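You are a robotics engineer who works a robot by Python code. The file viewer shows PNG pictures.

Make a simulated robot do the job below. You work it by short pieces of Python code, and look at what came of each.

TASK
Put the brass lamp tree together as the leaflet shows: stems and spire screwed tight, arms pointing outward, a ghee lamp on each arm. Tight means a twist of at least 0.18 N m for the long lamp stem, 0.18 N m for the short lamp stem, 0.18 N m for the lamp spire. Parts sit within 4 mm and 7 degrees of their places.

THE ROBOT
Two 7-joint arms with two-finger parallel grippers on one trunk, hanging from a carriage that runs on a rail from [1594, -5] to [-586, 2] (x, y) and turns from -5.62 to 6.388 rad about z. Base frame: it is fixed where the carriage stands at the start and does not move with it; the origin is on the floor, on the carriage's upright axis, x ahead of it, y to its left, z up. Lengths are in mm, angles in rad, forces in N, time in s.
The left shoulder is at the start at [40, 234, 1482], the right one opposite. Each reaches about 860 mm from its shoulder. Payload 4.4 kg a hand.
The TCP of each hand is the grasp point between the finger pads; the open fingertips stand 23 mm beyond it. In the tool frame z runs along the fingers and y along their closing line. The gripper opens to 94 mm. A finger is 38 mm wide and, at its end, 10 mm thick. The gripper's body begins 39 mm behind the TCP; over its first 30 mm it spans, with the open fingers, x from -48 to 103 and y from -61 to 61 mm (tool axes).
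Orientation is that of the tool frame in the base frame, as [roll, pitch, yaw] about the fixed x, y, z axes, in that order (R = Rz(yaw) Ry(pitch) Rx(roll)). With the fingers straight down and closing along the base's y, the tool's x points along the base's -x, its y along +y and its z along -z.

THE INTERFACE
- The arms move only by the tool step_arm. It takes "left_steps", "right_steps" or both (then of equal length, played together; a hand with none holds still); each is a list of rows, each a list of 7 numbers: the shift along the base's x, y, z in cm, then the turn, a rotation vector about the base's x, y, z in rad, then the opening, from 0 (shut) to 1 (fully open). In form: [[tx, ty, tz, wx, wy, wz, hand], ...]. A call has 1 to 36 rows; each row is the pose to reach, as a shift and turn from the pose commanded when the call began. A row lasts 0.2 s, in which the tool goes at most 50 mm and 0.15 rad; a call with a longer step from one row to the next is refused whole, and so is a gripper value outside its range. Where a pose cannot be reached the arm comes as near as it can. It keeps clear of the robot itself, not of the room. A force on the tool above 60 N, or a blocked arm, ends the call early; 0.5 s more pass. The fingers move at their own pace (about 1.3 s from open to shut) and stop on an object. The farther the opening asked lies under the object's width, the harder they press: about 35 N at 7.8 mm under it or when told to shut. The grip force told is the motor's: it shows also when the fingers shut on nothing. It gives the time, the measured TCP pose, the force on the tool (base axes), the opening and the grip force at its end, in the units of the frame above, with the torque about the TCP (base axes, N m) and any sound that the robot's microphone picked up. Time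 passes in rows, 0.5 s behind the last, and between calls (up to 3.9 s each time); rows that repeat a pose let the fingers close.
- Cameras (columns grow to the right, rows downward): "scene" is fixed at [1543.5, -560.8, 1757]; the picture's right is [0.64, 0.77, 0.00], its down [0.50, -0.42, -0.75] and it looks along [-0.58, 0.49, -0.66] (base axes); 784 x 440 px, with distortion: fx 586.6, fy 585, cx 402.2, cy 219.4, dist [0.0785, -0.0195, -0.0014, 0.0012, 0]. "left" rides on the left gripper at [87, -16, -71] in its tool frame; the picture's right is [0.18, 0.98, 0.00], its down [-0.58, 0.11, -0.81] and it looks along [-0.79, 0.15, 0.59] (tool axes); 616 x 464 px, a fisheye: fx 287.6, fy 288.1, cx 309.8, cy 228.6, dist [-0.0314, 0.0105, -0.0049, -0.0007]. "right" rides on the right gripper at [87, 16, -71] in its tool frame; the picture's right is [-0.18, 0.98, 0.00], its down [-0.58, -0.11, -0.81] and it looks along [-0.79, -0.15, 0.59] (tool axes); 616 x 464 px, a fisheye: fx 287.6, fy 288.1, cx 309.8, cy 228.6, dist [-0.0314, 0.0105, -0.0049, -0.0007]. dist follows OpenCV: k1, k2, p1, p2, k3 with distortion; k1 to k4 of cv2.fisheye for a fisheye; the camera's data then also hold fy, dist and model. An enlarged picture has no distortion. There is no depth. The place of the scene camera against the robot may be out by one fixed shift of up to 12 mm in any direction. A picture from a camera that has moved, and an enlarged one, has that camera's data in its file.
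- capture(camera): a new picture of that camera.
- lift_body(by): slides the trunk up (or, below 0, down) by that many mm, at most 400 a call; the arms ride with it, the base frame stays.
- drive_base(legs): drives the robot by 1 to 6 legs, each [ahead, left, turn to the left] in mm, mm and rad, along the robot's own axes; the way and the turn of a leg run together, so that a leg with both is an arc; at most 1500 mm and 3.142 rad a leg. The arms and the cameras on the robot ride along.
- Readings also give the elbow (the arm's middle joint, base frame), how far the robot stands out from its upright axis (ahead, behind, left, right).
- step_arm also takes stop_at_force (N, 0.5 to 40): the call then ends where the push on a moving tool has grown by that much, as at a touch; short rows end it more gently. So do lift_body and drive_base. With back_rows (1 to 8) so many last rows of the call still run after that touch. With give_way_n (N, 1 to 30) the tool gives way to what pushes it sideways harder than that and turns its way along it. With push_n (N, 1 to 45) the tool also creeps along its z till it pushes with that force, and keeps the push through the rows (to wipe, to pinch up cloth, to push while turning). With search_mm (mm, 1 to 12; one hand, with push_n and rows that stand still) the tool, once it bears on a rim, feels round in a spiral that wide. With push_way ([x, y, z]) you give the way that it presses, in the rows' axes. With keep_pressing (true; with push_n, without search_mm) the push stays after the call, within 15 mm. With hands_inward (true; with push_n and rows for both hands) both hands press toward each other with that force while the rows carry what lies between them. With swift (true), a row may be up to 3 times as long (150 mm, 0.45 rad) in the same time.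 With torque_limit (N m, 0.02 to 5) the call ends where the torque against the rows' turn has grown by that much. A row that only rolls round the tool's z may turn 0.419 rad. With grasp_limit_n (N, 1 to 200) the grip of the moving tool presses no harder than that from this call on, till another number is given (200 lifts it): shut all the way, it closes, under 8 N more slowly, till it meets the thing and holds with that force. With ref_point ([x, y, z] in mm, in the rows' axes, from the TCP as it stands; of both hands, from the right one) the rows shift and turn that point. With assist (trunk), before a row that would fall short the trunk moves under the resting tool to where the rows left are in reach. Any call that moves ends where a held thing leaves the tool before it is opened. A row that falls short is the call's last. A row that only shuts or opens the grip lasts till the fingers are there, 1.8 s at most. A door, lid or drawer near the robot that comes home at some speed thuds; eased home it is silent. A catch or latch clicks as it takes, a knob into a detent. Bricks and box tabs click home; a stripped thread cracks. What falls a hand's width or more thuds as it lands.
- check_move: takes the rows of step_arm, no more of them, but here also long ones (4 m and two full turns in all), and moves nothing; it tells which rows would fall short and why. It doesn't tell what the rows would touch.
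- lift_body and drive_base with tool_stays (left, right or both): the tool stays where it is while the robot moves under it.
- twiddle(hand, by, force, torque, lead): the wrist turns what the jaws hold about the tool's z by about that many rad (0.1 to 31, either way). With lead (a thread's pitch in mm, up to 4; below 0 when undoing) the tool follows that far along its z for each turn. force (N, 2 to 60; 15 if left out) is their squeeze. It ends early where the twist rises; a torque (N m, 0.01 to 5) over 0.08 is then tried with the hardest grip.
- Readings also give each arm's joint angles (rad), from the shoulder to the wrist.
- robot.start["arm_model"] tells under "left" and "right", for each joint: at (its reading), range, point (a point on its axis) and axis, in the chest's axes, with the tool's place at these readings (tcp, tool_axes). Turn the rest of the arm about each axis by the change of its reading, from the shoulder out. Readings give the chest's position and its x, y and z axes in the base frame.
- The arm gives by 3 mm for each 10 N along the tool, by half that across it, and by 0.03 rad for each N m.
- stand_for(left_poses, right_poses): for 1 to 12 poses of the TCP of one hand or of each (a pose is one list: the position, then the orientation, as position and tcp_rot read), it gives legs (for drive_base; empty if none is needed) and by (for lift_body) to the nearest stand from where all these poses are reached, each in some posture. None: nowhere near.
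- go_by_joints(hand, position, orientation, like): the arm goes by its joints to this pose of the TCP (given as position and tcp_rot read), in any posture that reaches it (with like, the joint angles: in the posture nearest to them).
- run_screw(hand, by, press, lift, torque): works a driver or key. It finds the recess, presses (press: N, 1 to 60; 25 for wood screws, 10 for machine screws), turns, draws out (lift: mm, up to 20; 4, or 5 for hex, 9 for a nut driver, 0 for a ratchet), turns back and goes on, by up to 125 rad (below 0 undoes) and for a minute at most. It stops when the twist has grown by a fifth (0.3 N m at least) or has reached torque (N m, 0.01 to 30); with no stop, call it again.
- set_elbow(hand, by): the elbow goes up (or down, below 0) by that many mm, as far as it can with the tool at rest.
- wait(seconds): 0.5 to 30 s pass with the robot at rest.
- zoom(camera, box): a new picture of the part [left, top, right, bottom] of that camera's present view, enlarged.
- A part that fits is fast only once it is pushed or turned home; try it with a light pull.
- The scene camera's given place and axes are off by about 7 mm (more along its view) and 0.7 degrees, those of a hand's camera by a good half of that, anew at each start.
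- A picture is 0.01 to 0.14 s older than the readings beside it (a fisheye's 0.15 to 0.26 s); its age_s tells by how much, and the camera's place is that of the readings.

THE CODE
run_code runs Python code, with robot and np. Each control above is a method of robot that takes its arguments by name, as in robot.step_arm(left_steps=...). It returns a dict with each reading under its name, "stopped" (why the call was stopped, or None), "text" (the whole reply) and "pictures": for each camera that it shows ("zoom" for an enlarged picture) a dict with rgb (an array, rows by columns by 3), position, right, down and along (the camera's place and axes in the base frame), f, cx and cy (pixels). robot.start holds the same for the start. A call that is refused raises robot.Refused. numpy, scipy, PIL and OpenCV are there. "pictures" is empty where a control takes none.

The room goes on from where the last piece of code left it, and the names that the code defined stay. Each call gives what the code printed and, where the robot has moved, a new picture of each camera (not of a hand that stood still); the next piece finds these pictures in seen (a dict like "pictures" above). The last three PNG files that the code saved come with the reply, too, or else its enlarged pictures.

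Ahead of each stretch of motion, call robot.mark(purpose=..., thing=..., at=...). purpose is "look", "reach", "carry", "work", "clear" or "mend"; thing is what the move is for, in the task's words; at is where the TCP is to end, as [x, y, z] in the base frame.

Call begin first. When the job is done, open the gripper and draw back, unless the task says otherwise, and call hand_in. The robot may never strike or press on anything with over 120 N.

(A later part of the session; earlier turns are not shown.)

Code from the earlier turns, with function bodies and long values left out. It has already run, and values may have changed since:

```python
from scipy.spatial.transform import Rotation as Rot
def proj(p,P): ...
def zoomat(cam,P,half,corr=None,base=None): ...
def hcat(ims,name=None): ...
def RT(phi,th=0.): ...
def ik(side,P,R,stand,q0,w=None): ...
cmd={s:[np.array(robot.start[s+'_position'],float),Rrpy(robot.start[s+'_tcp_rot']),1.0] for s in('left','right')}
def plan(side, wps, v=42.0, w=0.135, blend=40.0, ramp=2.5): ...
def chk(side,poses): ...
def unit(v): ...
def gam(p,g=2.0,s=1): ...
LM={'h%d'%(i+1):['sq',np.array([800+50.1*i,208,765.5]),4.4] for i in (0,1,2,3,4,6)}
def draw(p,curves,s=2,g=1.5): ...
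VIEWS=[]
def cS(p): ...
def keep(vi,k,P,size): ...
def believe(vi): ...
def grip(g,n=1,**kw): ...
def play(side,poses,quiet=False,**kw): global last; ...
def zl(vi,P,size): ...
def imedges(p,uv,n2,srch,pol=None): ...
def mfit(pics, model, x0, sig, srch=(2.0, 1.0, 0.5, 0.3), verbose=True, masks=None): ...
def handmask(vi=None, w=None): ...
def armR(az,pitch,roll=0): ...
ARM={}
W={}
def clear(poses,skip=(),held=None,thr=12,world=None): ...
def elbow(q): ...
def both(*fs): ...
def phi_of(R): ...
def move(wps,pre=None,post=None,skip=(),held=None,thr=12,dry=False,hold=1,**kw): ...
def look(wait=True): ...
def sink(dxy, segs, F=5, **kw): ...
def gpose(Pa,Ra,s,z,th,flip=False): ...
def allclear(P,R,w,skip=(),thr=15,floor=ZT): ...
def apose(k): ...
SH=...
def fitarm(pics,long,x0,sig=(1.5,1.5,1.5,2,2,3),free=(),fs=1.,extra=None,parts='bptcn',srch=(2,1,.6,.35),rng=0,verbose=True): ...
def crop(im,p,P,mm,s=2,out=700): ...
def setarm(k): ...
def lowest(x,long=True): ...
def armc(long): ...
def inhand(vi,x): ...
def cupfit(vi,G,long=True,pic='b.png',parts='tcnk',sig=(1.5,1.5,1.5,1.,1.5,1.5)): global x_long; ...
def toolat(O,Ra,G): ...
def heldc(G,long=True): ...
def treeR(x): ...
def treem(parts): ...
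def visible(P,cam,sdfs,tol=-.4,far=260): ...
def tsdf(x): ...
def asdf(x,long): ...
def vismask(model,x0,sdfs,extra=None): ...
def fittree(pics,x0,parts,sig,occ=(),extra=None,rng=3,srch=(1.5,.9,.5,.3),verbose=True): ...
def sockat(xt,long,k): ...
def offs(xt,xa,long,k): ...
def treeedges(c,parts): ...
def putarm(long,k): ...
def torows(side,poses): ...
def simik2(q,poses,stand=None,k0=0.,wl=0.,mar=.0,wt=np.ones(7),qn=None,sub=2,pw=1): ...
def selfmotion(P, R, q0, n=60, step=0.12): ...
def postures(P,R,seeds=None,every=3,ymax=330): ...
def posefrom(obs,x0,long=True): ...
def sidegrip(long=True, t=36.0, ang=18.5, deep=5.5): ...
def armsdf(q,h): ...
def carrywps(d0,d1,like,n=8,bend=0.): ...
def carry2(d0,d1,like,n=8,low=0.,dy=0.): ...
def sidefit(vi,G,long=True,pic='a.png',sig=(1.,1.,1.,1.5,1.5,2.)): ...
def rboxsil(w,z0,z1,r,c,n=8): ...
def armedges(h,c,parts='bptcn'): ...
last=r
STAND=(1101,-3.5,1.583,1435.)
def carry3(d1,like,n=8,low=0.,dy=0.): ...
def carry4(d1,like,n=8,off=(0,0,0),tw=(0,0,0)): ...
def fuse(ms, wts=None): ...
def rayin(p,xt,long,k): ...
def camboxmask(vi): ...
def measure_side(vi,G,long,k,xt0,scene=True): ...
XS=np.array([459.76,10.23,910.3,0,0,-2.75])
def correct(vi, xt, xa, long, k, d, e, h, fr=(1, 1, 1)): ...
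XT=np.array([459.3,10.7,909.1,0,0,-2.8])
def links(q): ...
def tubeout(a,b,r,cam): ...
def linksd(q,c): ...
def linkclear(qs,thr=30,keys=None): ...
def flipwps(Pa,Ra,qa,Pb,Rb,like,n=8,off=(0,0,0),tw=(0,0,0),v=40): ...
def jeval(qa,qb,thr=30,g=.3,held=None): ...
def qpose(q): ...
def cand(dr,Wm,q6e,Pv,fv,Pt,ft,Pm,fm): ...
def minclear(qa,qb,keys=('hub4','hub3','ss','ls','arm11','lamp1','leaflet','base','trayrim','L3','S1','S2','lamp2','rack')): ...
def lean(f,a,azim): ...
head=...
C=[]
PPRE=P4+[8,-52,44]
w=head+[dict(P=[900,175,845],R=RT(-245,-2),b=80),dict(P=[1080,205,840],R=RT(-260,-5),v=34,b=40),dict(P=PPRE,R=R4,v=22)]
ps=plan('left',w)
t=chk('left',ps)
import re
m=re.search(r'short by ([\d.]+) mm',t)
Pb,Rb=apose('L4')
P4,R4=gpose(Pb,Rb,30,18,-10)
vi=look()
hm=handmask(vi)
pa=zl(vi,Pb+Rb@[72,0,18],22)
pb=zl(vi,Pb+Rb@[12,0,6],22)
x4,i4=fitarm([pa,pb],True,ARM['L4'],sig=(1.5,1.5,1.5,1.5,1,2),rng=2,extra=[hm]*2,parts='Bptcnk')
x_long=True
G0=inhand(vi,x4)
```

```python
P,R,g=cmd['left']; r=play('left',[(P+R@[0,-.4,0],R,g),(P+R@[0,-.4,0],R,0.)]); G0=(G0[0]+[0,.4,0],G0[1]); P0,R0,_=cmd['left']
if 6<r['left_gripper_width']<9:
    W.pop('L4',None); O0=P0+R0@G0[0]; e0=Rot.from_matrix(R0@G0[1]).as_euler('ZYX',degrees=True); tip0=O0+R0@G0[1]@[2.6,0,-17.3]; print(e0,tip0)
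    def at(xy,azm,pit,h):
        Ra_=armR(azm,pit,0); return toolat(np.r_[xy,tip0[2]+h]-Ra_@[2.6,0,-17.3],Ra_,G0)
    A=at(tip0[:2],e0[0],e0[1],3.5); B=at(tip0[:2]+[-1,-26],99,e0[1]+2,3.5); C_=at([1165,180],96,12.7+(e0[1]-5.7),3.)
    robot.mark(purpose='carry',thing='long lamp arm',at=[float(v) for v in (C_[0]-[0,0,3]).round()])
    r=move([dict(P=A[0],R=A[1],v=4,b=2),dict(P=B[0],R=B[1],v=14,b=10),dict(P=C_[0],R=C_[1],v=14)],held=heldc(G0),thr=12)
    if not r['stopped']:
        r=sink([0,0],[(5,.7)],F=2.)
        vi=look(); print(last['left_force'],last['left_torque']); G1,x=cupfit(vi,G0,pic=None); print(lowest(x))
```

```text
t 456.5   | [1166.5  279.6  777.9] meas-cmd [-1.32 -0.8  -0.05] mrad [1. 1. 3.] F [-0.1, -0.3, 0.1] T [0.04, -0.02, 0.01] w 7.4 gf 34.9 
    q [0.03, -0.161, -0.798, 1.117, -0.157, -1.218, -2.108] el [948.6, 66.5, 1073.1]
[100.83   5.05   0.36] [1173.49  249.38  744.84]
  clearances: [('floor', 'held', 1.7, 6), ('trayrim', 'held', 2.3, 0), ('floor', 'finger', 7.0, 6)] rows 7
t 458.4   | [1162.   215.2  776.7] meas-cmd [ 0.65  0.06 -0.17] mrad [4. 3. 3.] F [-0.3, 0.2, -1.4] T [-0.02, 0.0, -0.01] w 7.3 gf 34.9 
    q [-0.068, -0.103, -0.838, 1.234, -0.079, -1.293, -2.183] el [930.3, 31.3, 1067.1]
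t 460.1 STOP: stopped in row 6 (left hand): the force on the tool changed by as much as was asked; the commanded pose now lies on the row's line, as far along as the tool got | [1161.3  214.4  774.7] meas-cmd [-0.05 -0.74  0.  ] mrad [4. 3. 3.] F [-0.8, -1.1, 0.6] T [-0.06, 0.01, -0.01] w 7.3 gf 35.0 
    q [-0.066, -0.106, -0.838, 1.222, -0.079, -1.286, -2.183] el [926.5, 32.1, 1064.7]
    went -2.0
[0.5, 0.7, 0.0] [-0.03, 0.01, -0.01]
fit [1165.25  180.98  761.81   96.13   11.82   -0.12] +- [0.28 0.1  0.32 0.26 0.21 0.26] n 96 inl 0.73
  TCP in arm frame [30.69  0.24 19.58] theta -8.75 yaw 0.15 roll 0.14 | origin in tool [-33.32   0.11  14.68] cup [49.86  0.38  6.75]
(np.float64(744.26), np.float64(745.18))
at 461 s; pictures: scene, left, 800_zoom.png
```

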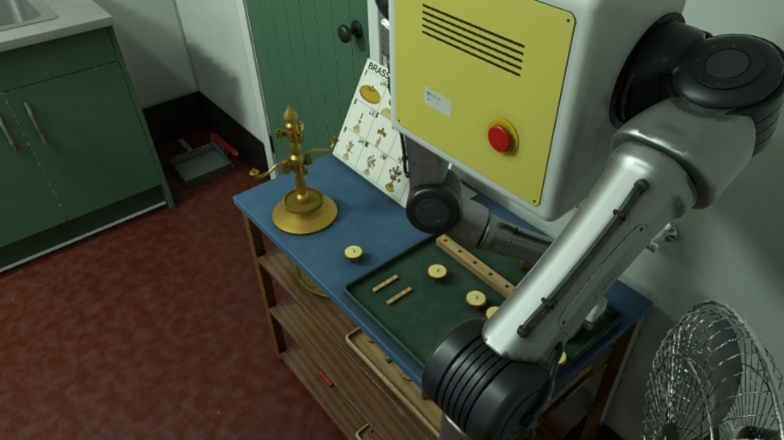

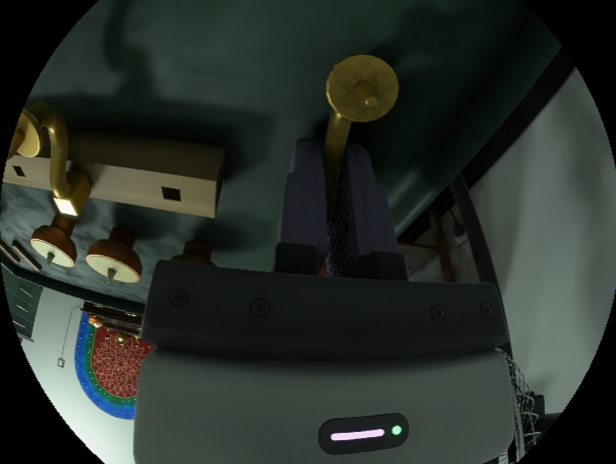

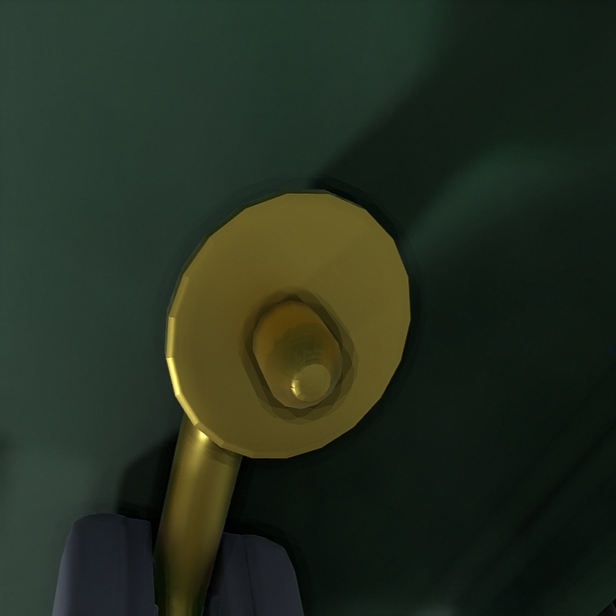

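```python
believe(vi); xr=np.r_[x[:2],x[2]+.2,x[3],12.4,0]; Pb,Rb=xr[:3],armR(*xr[3:]); W['L4']=armc(True)@Rb.T+Pb; fl=lowest(xr); print(fl)
PT,RT2=gpose(Pb,Rb,43,22.6,8); print(allclear(PT,RT2,18,floor=min(fl),thr=20)); linkclear([ik('left',PT,RT2,STAND,last['left_joint angles'])[0]])
robot.mark(purpose='reach',thing='long lamp arm',at=[float(v) for v in PT.round()])
r=move([dict(P=PT,R=RT2,v=5)],pre=.2,thr=10,w=.07,stop_at_force=5)
vi=look(); hm=handmask(vi); pa=zl(vi,Pb+Rb@[72,0,20],22); pb=zl(vi,Pb+Rb@[12,0,6],22)
x4,i4=fitarm([pa,pb],True,xr,sig=(1.5,1.5,1.5,1.5,1,2),rng=2,extra=[hm]*2,parts='Bptcnk'); print(lowest(x4)); G0=inhand(vi,x4); print(allclear(VIEWS[vi]['P'],VIEWS[vi]['R'],18,floor=min(lowest(x4)),skip=('L4',)))
hcat([i.resize((700,700)) for i in i4]).save('a.png')
```

```text
(np.float64(744.47), np.float64(744.73))
('tip 2.2 cam 48.6 wall 78', [('L4', 'finger', 5.0), ('rail', 'wrist', 17.3)])
  links: [('rail', 'wrist', 26.0, 0)] elbow y max 73.0 q2 min -0.17
  clearances: [('floor', 'finger', 0.9, 7), ('L4', 'finger', 5.1, 0)] rows 8
t 463.1   | [1161.1  228.2  775.2] meas-cmd [0.85 0.64 0.35] mrad [-0. -8. -4.] F [-0.2, -0.2, -1.0] T [0.02, 0.01, 0.01] w 18.2 gf 0.0 
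    q [0.047, -0.166, -0.735, 1.059, 0.18, -1.443, -2.339] el [950.4, 75.7, 1071.0]
fit [1165.67  182.29  763.72   96.53   13.04    0.24] +- [0.06 0.07 0.07 0.05 0.05 0.12] n 174 inl 0.81
(np.float64(746.17), np.float64(745.72))
  TCP in arm frame [42.15 -0.01 21.34] theta 7.42 yaw -0.68 roll 0.38 | origin in tool [-39.04   0.35  26.61] cup [38.63 -0.47 -4.18]
('tip 1.0 cam 47.2 wall 78', [])
at 464 s; pictures: scene, left, a.png
```

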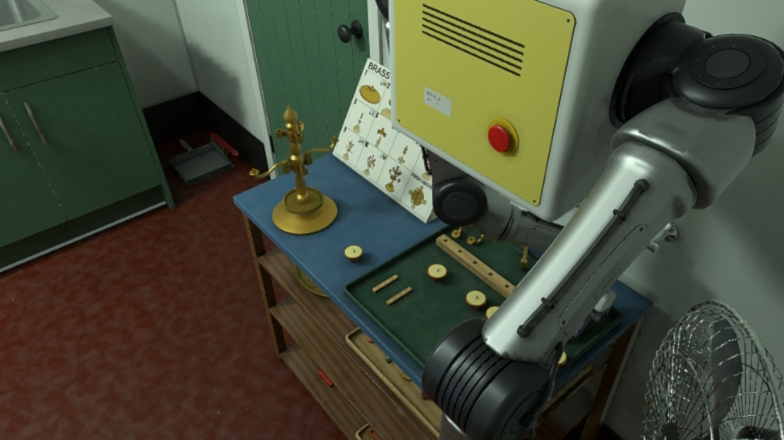

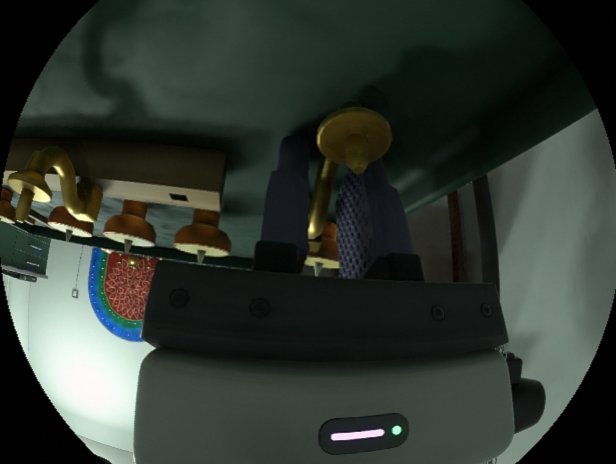

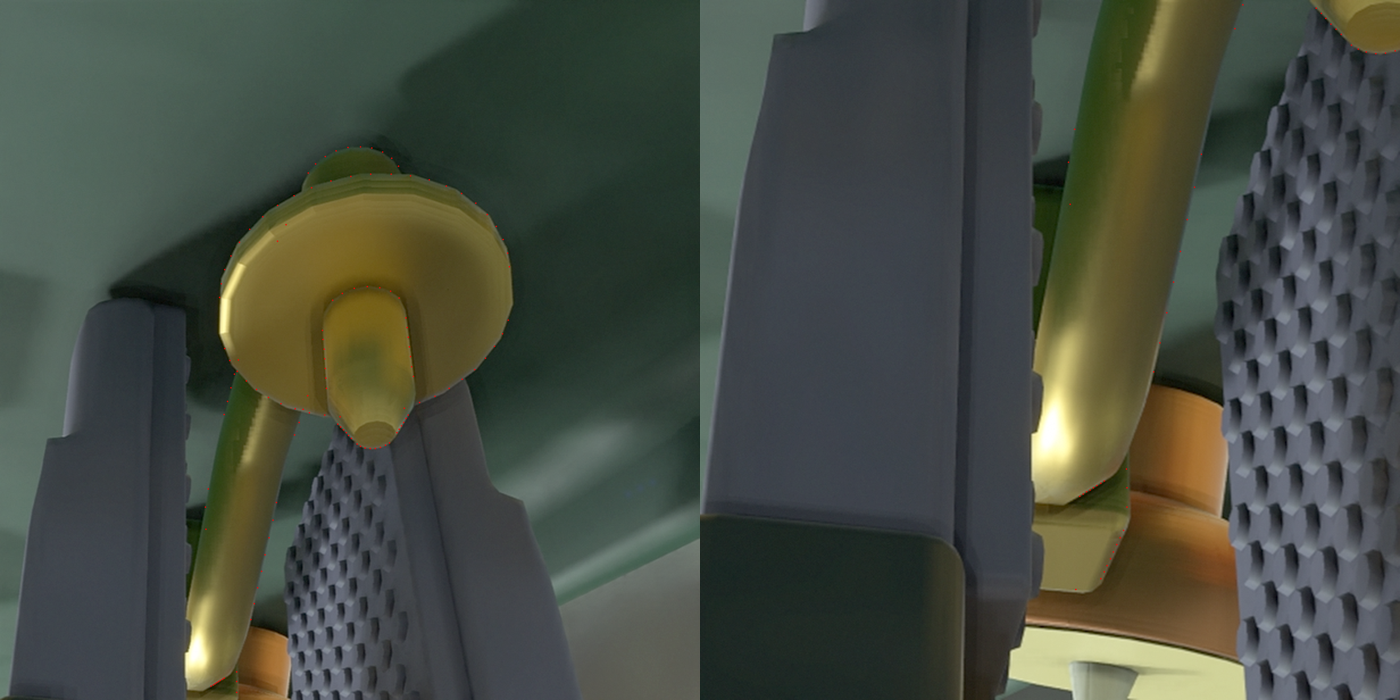

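```python
r=grip(0.); W.pop('L4',None); vi=look(); G1,x=cupfit(vi,G0,pic=None)
def snap(G):
    # between flat pads the arm lies in the tool's mid plane
    Rr=G[1].T; th=np.degrees(np.arctan2(-Rr[2,0],Rr[0,0])); R_=RT(0,th).T; cup=G[0]+G[1]@[SH[x_long]['S'],0,20.6]; O_=cup-R_@[SH[x_long]['S'],0,20.6]; O_[1]=-.3; return O_,R_
G=snap(G1); O,Ra=sockat(XT,True,2); PH,RH=toolat(O+[0,0,23],Ra,G); print(PH,allclear(PH,RH,8,thr=20),allclear(PH-[0,0,23],RH,28,thr=20))
P0,R0,_=cmd['left']; f0=phi_of(R0); th0=20
C=[]
for fs in ((100,112,140,170),(115,150,175,177),(100,100,115,160)):
    w=[dict(P=P0+[0,-12,30],R=R0,v=16,b=12),dict(P=[1130,170,850],R=RT(fs[0],14),v=34,b=40),dict(P=[800,130,890],R=RT(fs[1],9),b=90),dict(P=[500,160,1010],R=RT(fs[2],7),b=70),dict(P=[350,85,990],R=RT(fs[3],7),v=34,b=40),dict(P=PH+[-32,4,14],R=RH,v=26)]
    ps=plan('left',w+[dict(P=PH),dict(P=PH-[0,0,23])]); print(len(ps),chk('left',ps)); clear(ps[:-3],(),heldc(G),25); qs=simik2(last['left_joint angles'],ps); print(qs[-1],elbow(qs[-1])); linkclear(qs); C.append(w)
```

```text
t 464.4   | [1160.5  227.4  774.5] meas-cmd [ 0.25 -0.16 -0.35] mrad [-1. -4. -5.] F [1.6, -0.5, -0.3] T [0.03, 0.0, 0.0] w 7.3 gf 35.4 
    q [0.047, -0.164, -0.735, 1.061, 0.18, -1.443, -2.339] el [950.4, 75.7, 1071.0]
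    {'left_mean force': [-0.12, 0.27, -0.14], 'right_mean force': [-0.19, 0.08, -0.21]}
fit [1166.32  182.06  763.97   96.69   13.37   -0.3 ] +- [0.74 0.14 0.27 0.56 0.17 0.25] n 99 inl 0.93
  TCP in arm frame [42.07  0.39 21.02] theta 7.10 yaw -0.83 roll -0.20 | origin in tool [-39.15   1.07  26.05] cup [38.69 -0.17 -4.29]
[386.33  14.57 953.12] ('tip 187.6 cam 257.2 wall 420', [('hub3', 'box', 12.6), ('spire', 'box', 18.3)]) ('tip 164.6 cam 234.2 wall 420', [('hub3', 'box', 13.0), ('hub4', 'finger', 14.9), ('ss', 'box', 16.7)])
31 every row is in reach
  clearances: [('floor', 'held', 7.5, 0), ('floor', 'finger', 8.3, 0), ('lamp6', 'held', 18.0, 2), ('rail', 'wrist', 20.4, 0), ('arm11', 'held', 23.3, 22)] rows 28
[-0.89  0.77  0.66  1.24  1.29 -1.18 -2.49] [ 594.54 -152.41 1254.  ]
  links: [('rail', 'wrist', 28.3, 0)] elbow y max 69.0 q2 min -0.16
31 every row is in reach
  clearances: [('floor', 'held', 7.8, 0), ('floor', 'finger', 8.6, 0), ('lamp6', 'held', 17.4, 2), ('arm11', 'held', 20.4, 23), ('rail', 'wrist', 20.6, 0)] rows 28
[-0.79  0.69  0.77  1.24  1.14 -1.29 -2.53] [ 614.27 -149.92 1225.2 ]
  links: [('rail', 'wrist', 28.4, 0)] elbow y max 69.0 q2 min -0.16
32 every row is in reach
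  clearances: [('floor', 'held', 7.5, 0), ('floor', 'finger', 8.3, 0), ('lamp6', 'held', 18.0, 2), ('rail', 'wrist', 20.4, 0)] rows 29
[-0.97  0.85  0.57  1.24  1.41 -1.07 -2.46] [ 577.03 -148.83 1279.25]
  links: [('rail', 'wrist', 28.3, 0)] elbow y max 69.0 q2 min -0.16
at 465 s; pictures: scene, left, 812_zoom.png
```

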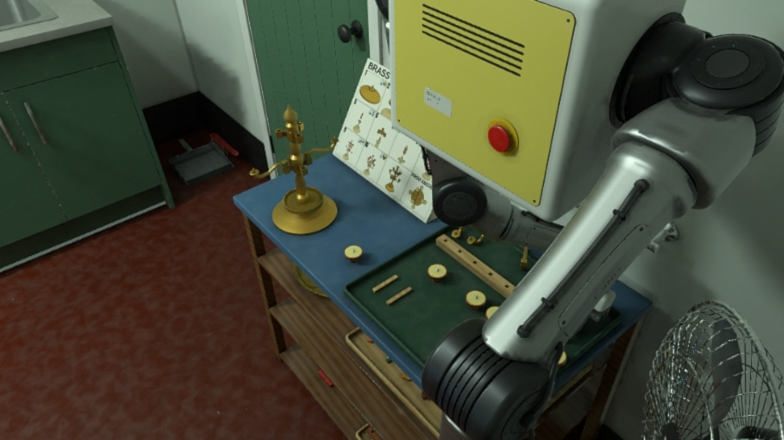

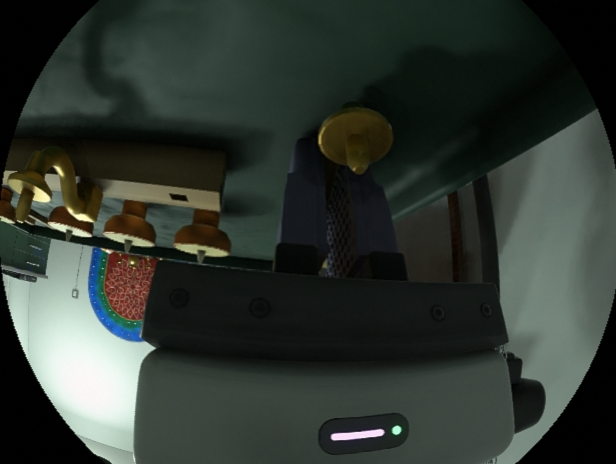

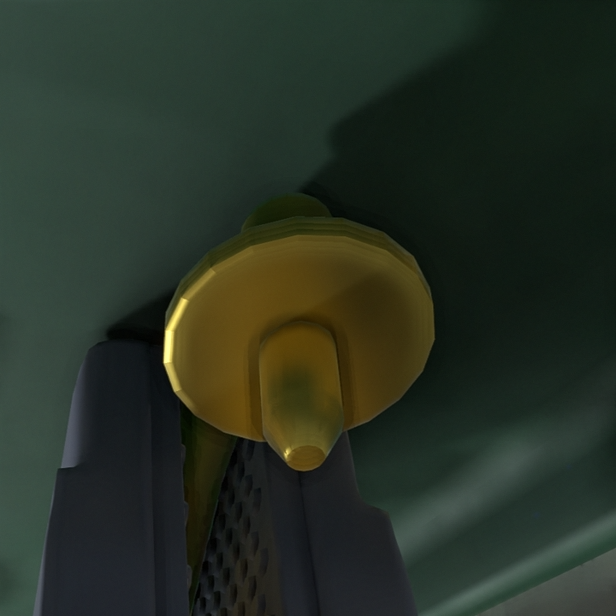

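```python
robot.mark(purpose='carry',thing='long lamp arm',at=[float(v) for v in (PH-[0,0,23]).round()])
r=move(C[2],held=heldc(G),thr=15); print(r['stands out'])
if not r['stopped']:
    vi=look(); G2,x=cupfit(vi,G,pic=None)
    qs=simik2(last['left_joint angles'],plan('left',[dict(P=PH),dict(P=PH-[0,0,25])])); linkclear(qs,50)
    p=zl(vi,[440,10,880],75); ps_=zoomat('scene',O+[-15,0,15],36,cS); hcat([gam(p,1.5,1),gam(ps_,1.5,1)]).save('a.png')
```

```text
clearances: [('floor', 'held', 7.7, 0), ('floor', 'finger', 8.5, 0)] rows 30
t 471.4   | [354.   19.2 966.7] meas-cmd [-0.33  0.63 -0.42] mrad [ 2. -2. -2.] F [0.5, -0.7, -1.0] T [-0.04, 0.01, -0.02] w 7.3 gf 35.4 
    q [-0.871, 0.799, 0.766, 1.189, 1.285, -1.279, -2.548] el [586.6, -141.9, 1260.0]
[274.0, 346.0, 872.0, 293.0]
fit [397.17  15.74 945.98 176.68   0.24  -0.24] +- [0.11 0.91 0.27 0.65 0.17 0.19] n 98 inl 0.96
  TCP in arm frame [42.11 -0.34 21.2 ] theta 7.10 yaw 0.21 roll -0.02 | origin in tool [-39.17  -0.49  26.25] cup [38.68 -0.2  -4.11]
  links: [('spire', 'wrist', 31.8, 2), ('hub3', 'wrist', 35.2, 3), ('spire', 'fore', 40.8, 3), ('ss', 'wrist', 46.9, 3)] elbow y max -148.0 q2 min 0.74
at 472 s; pictures: scene, left, a.png
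```

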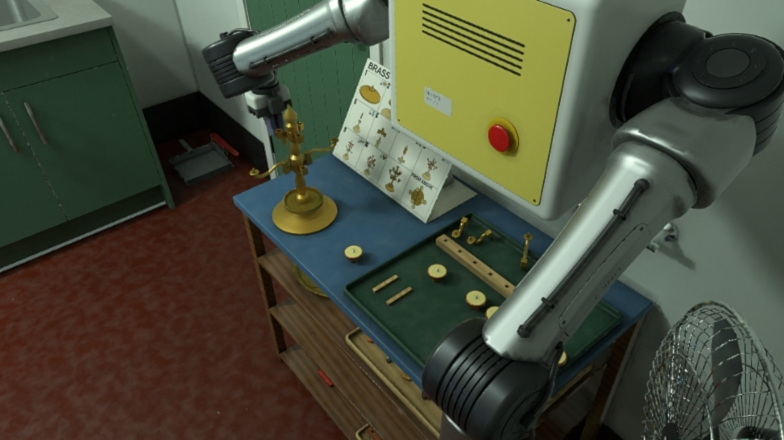

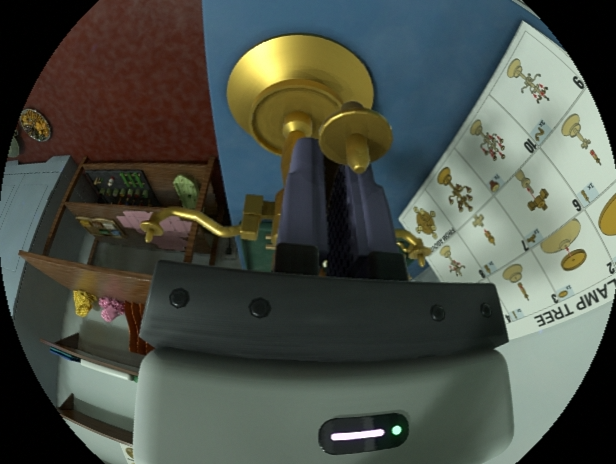

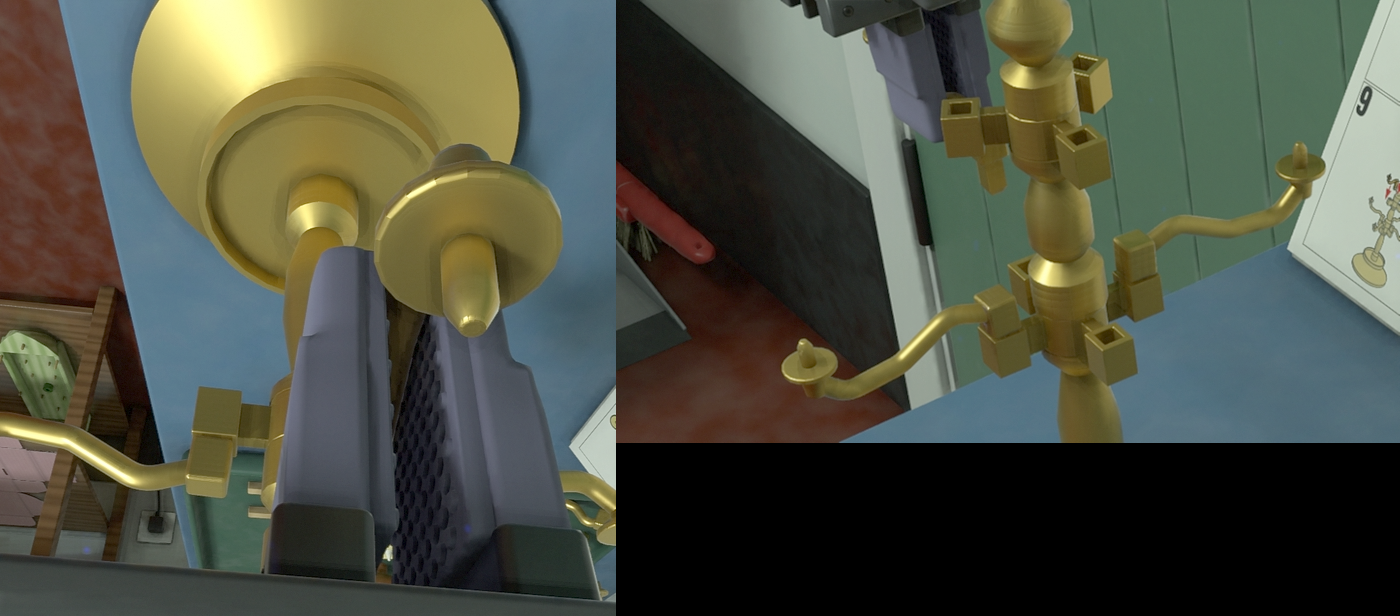

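```python
def snap(G):
    Rr=G[1].T; th=np.degrees(np.arctan2(-Rr[2,0],Rr[0,0])); R_=RT(0,th).T; cup=G[0]+G[1]@[SH[x_long]['S'],0,20.6]; O_=cup-R_@[SH[x_long]['S'],0,20.6]; O_[1]=0.; return O_,R_
def xof(vi,G):
    V=VIEWS[vi]; return np.r_[V['P']+V['R']@G[0],Rot.from_matrix(V['R']@G[1]).as_euler('ZYX',degrees=True)]
def measure_top(vi,G,long,k,xt0,scene=True,rng=2.5):
    G2,x=cupfit(vi,G,long,pic=None); G2=snap(G2); xa=xof(vi,G2); O_,R_=sockat(xt0,long,k); cm=camboxmask(vi); occ=[(asdf(xa,long),1.)]
    pt=zl(vi,[460,10,830 if long else 900],75); ph=zl(vi,xt0[:3]+R_@[0,20,-9]+[0,0,0 if long else 93],30)
    xt,it=fittree([pt,ph],xt0,'bs4' if long else 'bs43',[2,2,2,.5,.5,.3],occ=occ,extra=cm,rng=rng,srch=(1.5,.9,.6,.35)); dh,eh=offs(xt,xa,long,k)
    ims=[it[0].resize((600,600)),it[1].resize((600,600))]; ds=None
    if scene:
        ps_=zoomat('scene',O_+[0,0,10],36,cS); xs,is_=fittree([ps_],XS,'s43',[1,1,.05,.05,.05,1],occ=occ,extra=cm,rng=1.5,verbose=False)
        x0=xa.copy(); x0[:3]+=xs[:3]-xt[:3]; xas,ia=fitarm([ps_],long,x0,sig=(1,1,.5,.3,.3,.3),parts='Bptcn',extra=[both(cm,lambda P,p: visible(P,p['position'],[(tsdf(xs),.3)]))],rng=2,srch=(1,.6,.35)); ds,es=offs(xs,xas,long,k)
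        u=rayin(ps_,xs,long,k); e1=unit(np.cross([0,0,1],u)); e2=np.cross(u,e1); print('  scene - hand: across %.2f (dir %s), up %.2f'%((ds-dh)@e1,e1[:2].round(2),(ds-dh)@e2))
        ims.append(crop(ia[0],ps_,xa[:3]+[0,0,-8],32,out=600))
    hcat(ims).save('a.png'); return dh,eh,G2,xt,xa,ds
XS=np.array([460.3,10.25,910.3,0,0,-2.55])
d,e,G2,xt,xa,ds=measure_top(vi,G,True,2,XT)
```

```text
fit [397.18  15.76 945.97 176.7    0.23  -0.23] +- [0.11 0.93 0.27 0.66 0.17 0.19] n 98 inl 0.97
  TCP in arm frame [42.12 -0.33 21.22] theta 7.10 yaw 0.20 roll -0.02 | origin in tool [-39.17  -0.47  26.26] cup [38.67 -0.19 -4.1 ]
fit [458.92   9.57 911.76   0.2    0.11  -2.81] +- [0.21 0.03 0.16 0.02 0.07 0.2 ] n 288 inl 0.65
  peg tip - socket (radial, sideways, height) [30.93 -3.75 16.76] yaw/pitch/roll [-0.29  0.35 -0.03]
fit [395.22  17.48 945.11 176.94   0.22  -0.27] +- [0.57 0.3  0.39 0.21 0.28 0.28] n 61 inl 0.8
  peg tip - socket (radial, sideways, height) [34.28 -4.47 17.5 ] yaw/pitch/roll [-0.57  0.23 -0.29]
  scene - hand: across -0.75 (dir [-0.42 -0.91]), up 2.47
at 472 s; pictures: a.png
```

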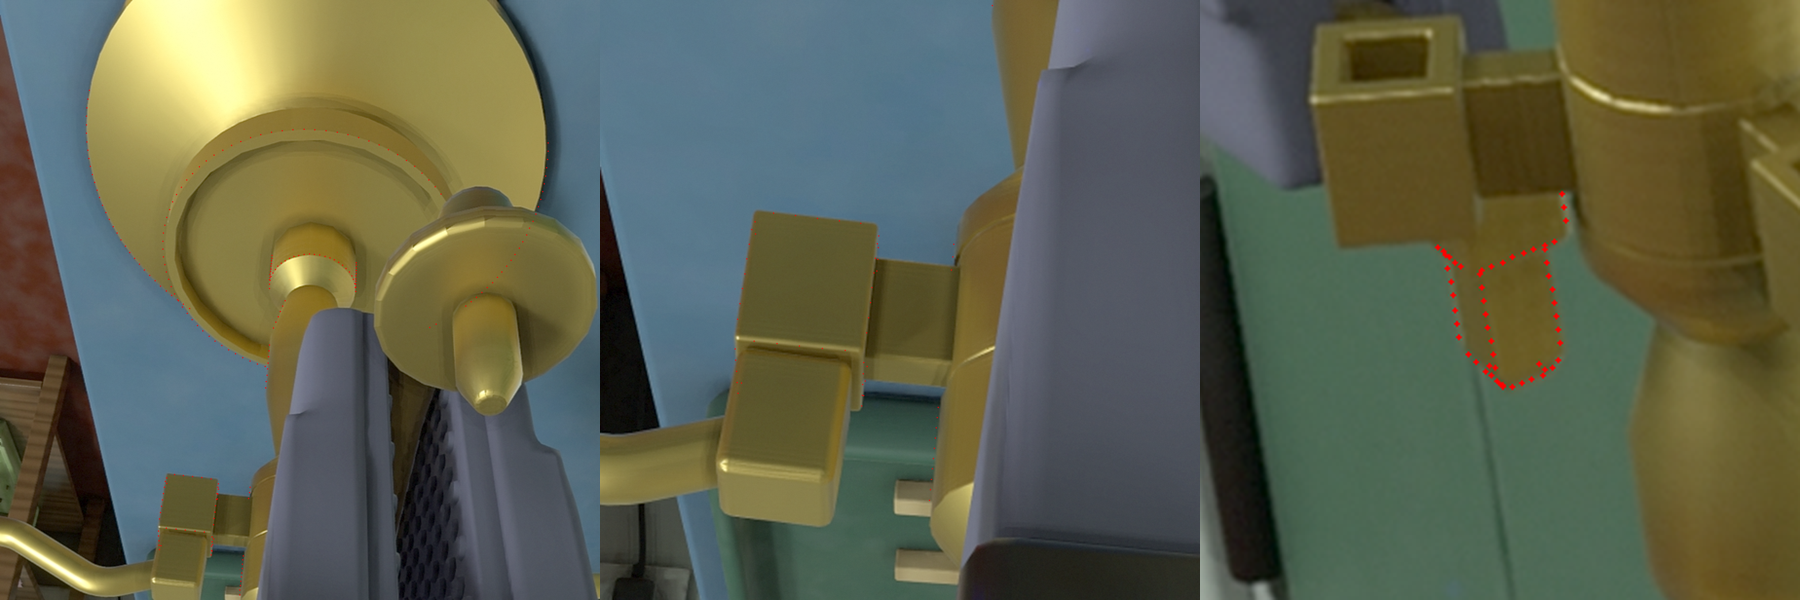

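```python
def score(pics,m,x,mk):
    s=0;n=0
    for p in pics:
        P,T=m(x,p['position']); uv=proj(p,P); t2=proj(p,P+.05*T)-uv; t2/=np.linalg.norm(t2,axis=1)[:,None]+1e-12; n2=np.c_[-t2[:,1],t2[:,0]]
        sc=p['f']/np.median((P-p['position'])@p['along']); d,g,ok=imedges(p,uv,n2,max(3,.6*sc)); v=mk(P,p)&(uv.min(1)>5)&(uv[:,0]<p['rgb'].shape[1]-5)&(uv[:,1]<p['rgb'].shape[0]-5)
        s+=(ok&v)@(np.exp(-(d/max(1,.2*sc))**2/2)*np.sqrt(np.minimum(g,12)/12)); n+=v.sum()
    return s/n
def fittree2(pics,x0,parts,sig,occ=(),extra=None,starts=None,srch=(1.3,.8,.5,.35)):
    m=treem(parts); x0=np.array(x0,float); mk=vismask(m,x0,[(tsdf(x0),None)]+list(occ),extra); u=unit(np.r_[(x0[:3]-pics[0]['position'])[:2],0]); v=np.cross([0,0,1],u); out=[]
    for a,b,c in starts or [(a,b,c) for a in(-2.5,0,2.5) for b in(0,) for c in(-2,0,2)]+[(0,-2,0),(0,2,0)]:
        x=x0.copy(); x[:3]+=a*u+b*v+[0,0,c]; x=mfit(pics,m,x,sig,srch=srch,masks=[mk]*len(pics),verbose=False); out.append((score(pics,m,x,mk),x))
    out.sort(key=lambda t:-t[0]); x=mfit(pics,m,out[0][1],sig,srch=srch[-2:],masks=[mk]*len(pics)); print('   scores',[round(float(s),2) for s,_ in out]); ims=[]
    for p in pics: Pp=m(x,p['position'])[0]; ims.append(draw(p,[Pp[mk(Pp,p)]],2))
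    return x,ims
def measure_top(vi,G,long,k,xt0,scene=True,starts=None):
    G2,x=cupfit(vi,G,long,pic=None); G2=snap(G2); xa=xof(vi,G2); O_,R_=sockat(xt0,long,k); cm=camboxmask(vi); occ=[(asdf(xa,long),2.)]
    pt=zl(vi,[460,10,830 if long else 900],75); ph=zl(vi,xt0[:3]+R_@[0,24,-9]+[0,0,0 if long else 93],30)
    xt,it=fittree2([pt,ph],xt0,'bs4' if long else 'bs43',[2,2,2,.5,.5,.3],occ=occ,extra=cm,starts=starts); dh,eh=offs(xt,xa,long,k)
    ims=[it[0].resize((600,600)),it[1].resize((600,600))]; ds=None
    if scene:
        ps_=zoomat('scene',O_+[0,0,10],36,cS); xs,is_=fittree([ps_],XS,'s43',[1,1,.05,.05,.05,1],occ=occ,extra=cm,rng=1.5,verbose=False)
        x0=xa.copy(); x0[:3]+=xs[:3]-xt[:3]; xas,ia=fitarm([ps_],long,x0,sig=(1,1,.5,.3,.3,.3),parts='Bptcn',extra=[both(cm,lambda P,p: visible(P,p['position'],[(tsdf(xs),.3)]))],rng=2,srch=(1,.6,.35)); ds,es=offs(xs,xas,long,k)
        u=rayin(ps_,xs,long,k); e1=unit(np.cross([0,0,1],u)); e2=np.cross(u,e1); print('  scene - hand: across %.2f (dir %s), up %.2f'%((ds-dh)@e1,e1[:2].round(2),(ds-dh)@e2))
        ims.append(crop(ia[0],ps_,xa[:3]+[0,0,-8],32,out=600))
    hcat(ims).save('a.png'); return dh,eh,G2,xt,xa,ds
d,e,G2,xt,xa,ds=measure_top(vi,G,True,2,XT)
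```

```text
fit [397.18  15.76 945.98 176.7    0.24  -0.24] +- [0.11 0.93 0.27 0.66 0.17 0.19] n 98 inl 0.97
  TCP in arm frame [42.12 -0.33 21.21] theta 7.10 yaw 0.20 roll -0.02 | origin in tool [-39.17  -0.47  26.25] cup [38.67 -0.19 -4.1 ]
fit [458.61   9.62 912.04   0.22   0.02  -2.91] +- [0.21 0.03 0.16 0.02 0.08 0.2 ] n 286 inl 0.65
   scores [0.56, 0.56, 0.56, 0.56, 0.56, 0.56, 0.48, 0.47, 0.46, 0.35, 0.17]
  peg tip - socket (radial, sideways, height) [30.6  -3.62 16.59] yaw/pitch/roll [-0.19  0.27  0.  ]
fit [395.09  17.55 945.01 176.94   0.23  -0.28] +- [0.57 0.3  0.39 0.21 0.28 0.28] n 59 inl 0.81
  peg tip - socket (radial, sideways, height) [34.41 -4.53 17.4 ] yaw/pitch/roll [-0.58  0.24 -0.29]
  scene - hand: across -0.76 (dir [-0.42 -0.91]), up 2.80
at 472 s; pictures: a.png
```

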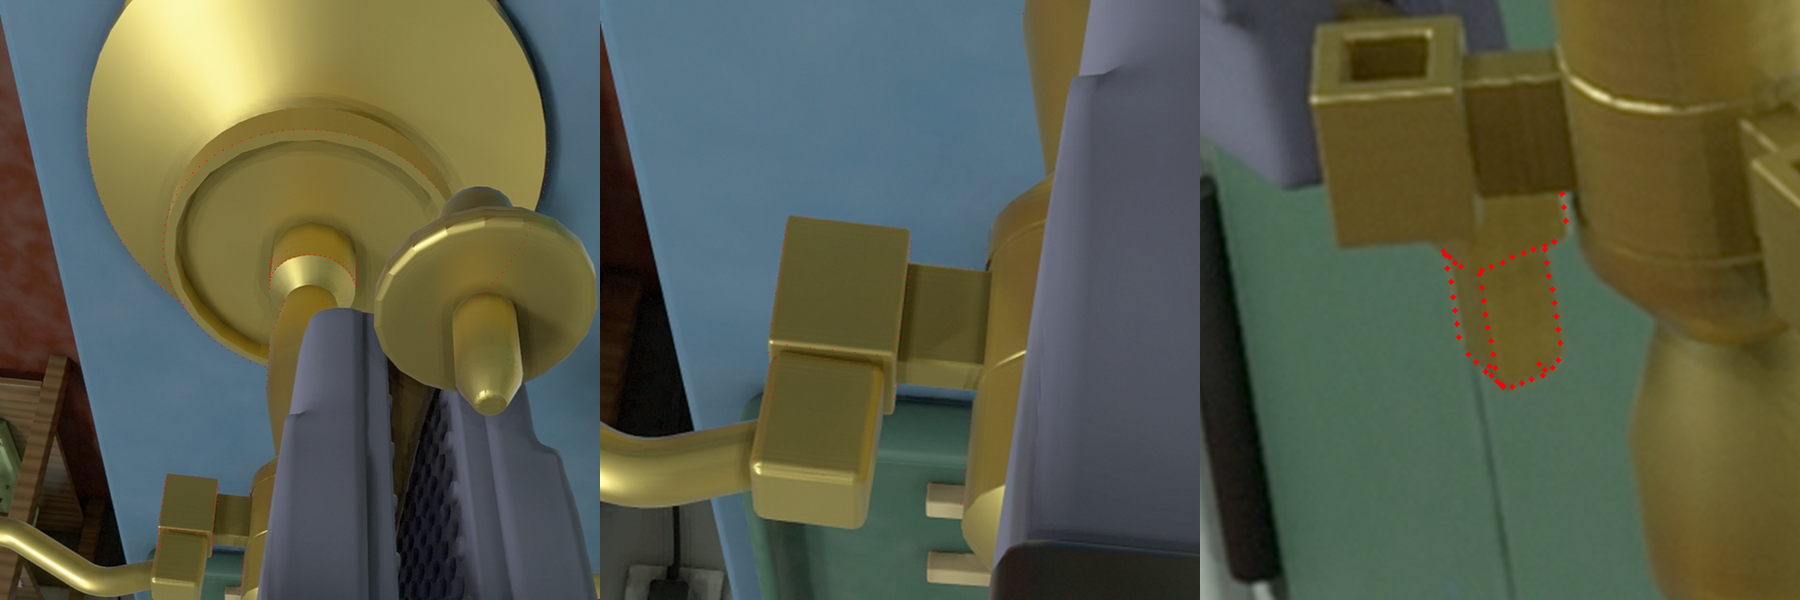

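```python
P1,R1=correct(vi,xt,xa,True,2,np.array([31.8,-4.1,19.2]),[-.3,.2,0],5.)
r=move([dict(P=P1+[-5,0,5],R=R1,v=10,b=4),dict(P=P1,v=5)],held=heldc(G2),thr=12)
vi=look(); d,e,G2,xt,xa,ds=measure_top(vi,G2,True,2,XT); linkclear([last['left_joint angles']],40)
```

```text
clearances: [('hub4', 'held', 4.1, 4), ('hub3', 'box', 11.8, 4), ('ss', 'held', 11.8, 4)] rows 5
t 473.3   | [386.7  11.8 951.9] meas-cmd [ 0.7  -0.89 -1.13] mrad [ 3. -6. -1.] F [0.9, 0.1, -0.7] T [-0.03, 0.03, 0.01] w 7.3 gf 34.8 
    q [-0.904, 0.733, 0.754, 1.299, 1.248, -1.251, -2.48] el [601.3, -163.7, 1254.4]
fit [429.3   10.17 931.26 177.18   0.12  -0.12] +- [0.1  0.74 0.27 0.54 0.17 0.18] n 98 inl 0.97
  TCP in arm frame [42.12 -0.4  21.23] theta 7.11 yaw 0.28 roll 0.06 | origin in tool [-39.17  -0.62  26.28] cup [38.67 -0.21 -4.09]
fit [461.03   9.65 910.45   0.22   0.33  -3.14] +- [0.23 0.03 0.18 0.03 0.07 0.17] n 261 inl 0.68
   scores [0.63, 0.63, 0.63, 0.63, 0.63, 0.63, 0.55, 0.5, 0.36, 0.35, 0.19]
  peg tip - socket (radial, sideways, height) [0.7  0.53 3.32] yaw/pitch/roll [0.6  0.47 0.02]
fit [426.44  12.05 931.21 177.44   0.13  -0.27] +- [0.57 0.29 0.4  0.26 0.28 0.26] n 76 inl 0.79
  peg tip - socket (radial, sideways, height) [ 2.89 -0.42  3.61] yaw/pitch/roll [-0.05  0.14 -0.29]
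  scene - hand: across -0.06 (dir [-0.42 -0.91]), up 1.57
  links: [('spire', 'wrist', 33.5, 0)] elbow y max -163.0 q2 min 0.73
at 474 s; pictures: scene, left, a.png
```

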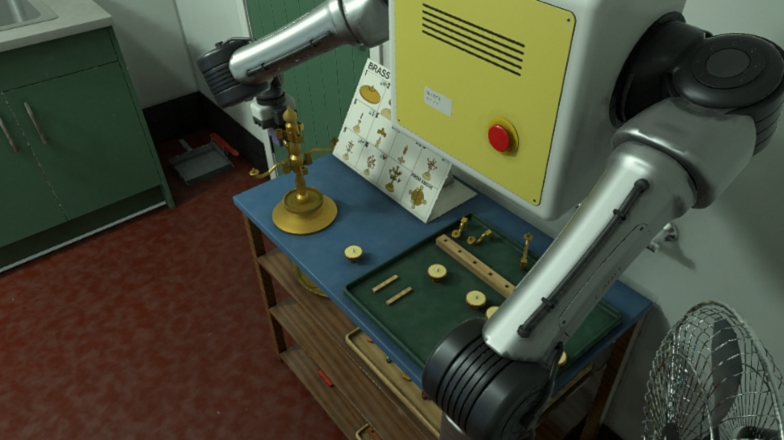

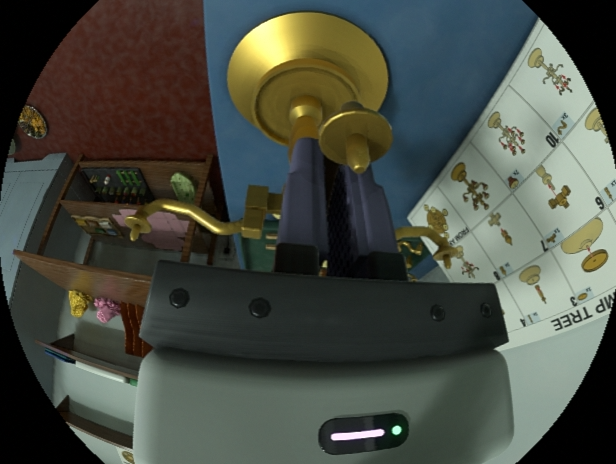

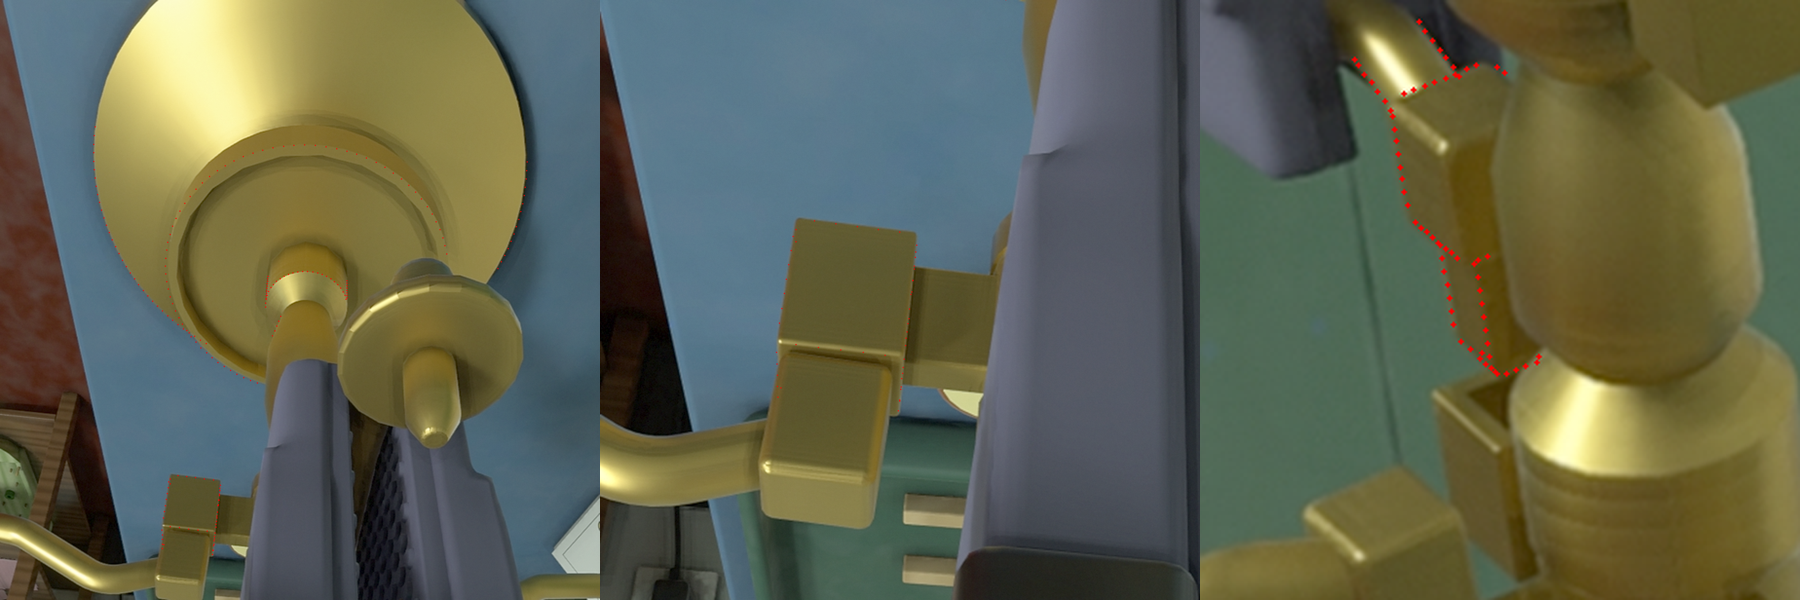

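```python
O_,Rs=sockat(xt,True,2); dd=Rs@[-1.4,-.4,0]
r=sink([dd[0],dd[1],-1.],[(2,1.5),(4,.9),(17,1.5)],F=7)
vi=look(); print(last['left_force'],last['left_torque']); d,e,G3,xt,xa,ds=measure_top(vi,G2,True,2,xt,starts=[(0,0,0),(1.5,0,-1),(-1.5,0,1)])
```

```text
t 478.0   | [387.4  12.5 930.4] meas-cmd [-0.02 -0.51  1.37] mrad [  1. -11.  -2.] F [1.5, -0.4, 4.3] T [-0.04, -0.27, -0.01] w 7.3 gf 34.9 
    q [-0.85, 0.733, 0.703, 1.232, 1.239, -1.227, -2.51] el [603.5, -155.1, 1243.1]
    went -21.2
[1.3, -0.7, 5.5] [-0.04, -0.22, -0.01]
fit [428.91   9.95 909.98 177.13   0.5   -0.06] +- [0.1  0.75 0.27 0.54 0.17 0.18] n 98 inl 0.97
  TCP in arm frame [42.11 -0.36 21.24] theta 7.15 yaw 0.25 roll 0.06 | origin in tool [-39.14  -0.57  26.32] cup [38.68 -0.2  -4.1 ]
fit [458.43   9.13 910.36   0.25   0.24  -3.42] +- [0.24 0.03 0.16 0.03 0.09 0.18] n 228 inl 0.68
   scores [0.63, 0.61, 0.58]
  peg tip - socket (radial, sideways, height) [ -1.71   0.41 -17.81] yaw/pitch/roll [0.8  0.76 0.12]
fit [427.65  12.16 910.33 177.34   0.47  -0.1 ] +- [0.58 0.31 0.4  0.29 0.29 0.3 ] n 43 inl 0.63
  peg tip - socket (radial, sideways, height) [  1.53  -0.5  -17.27] yaw/pitch/roll [-0.15  0.49 -0.11]
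  scene - hand: across -0.52 (dir [-0.42 -0.91]), up 2.29
at 479 s; pictures: scene, left, a.png
```

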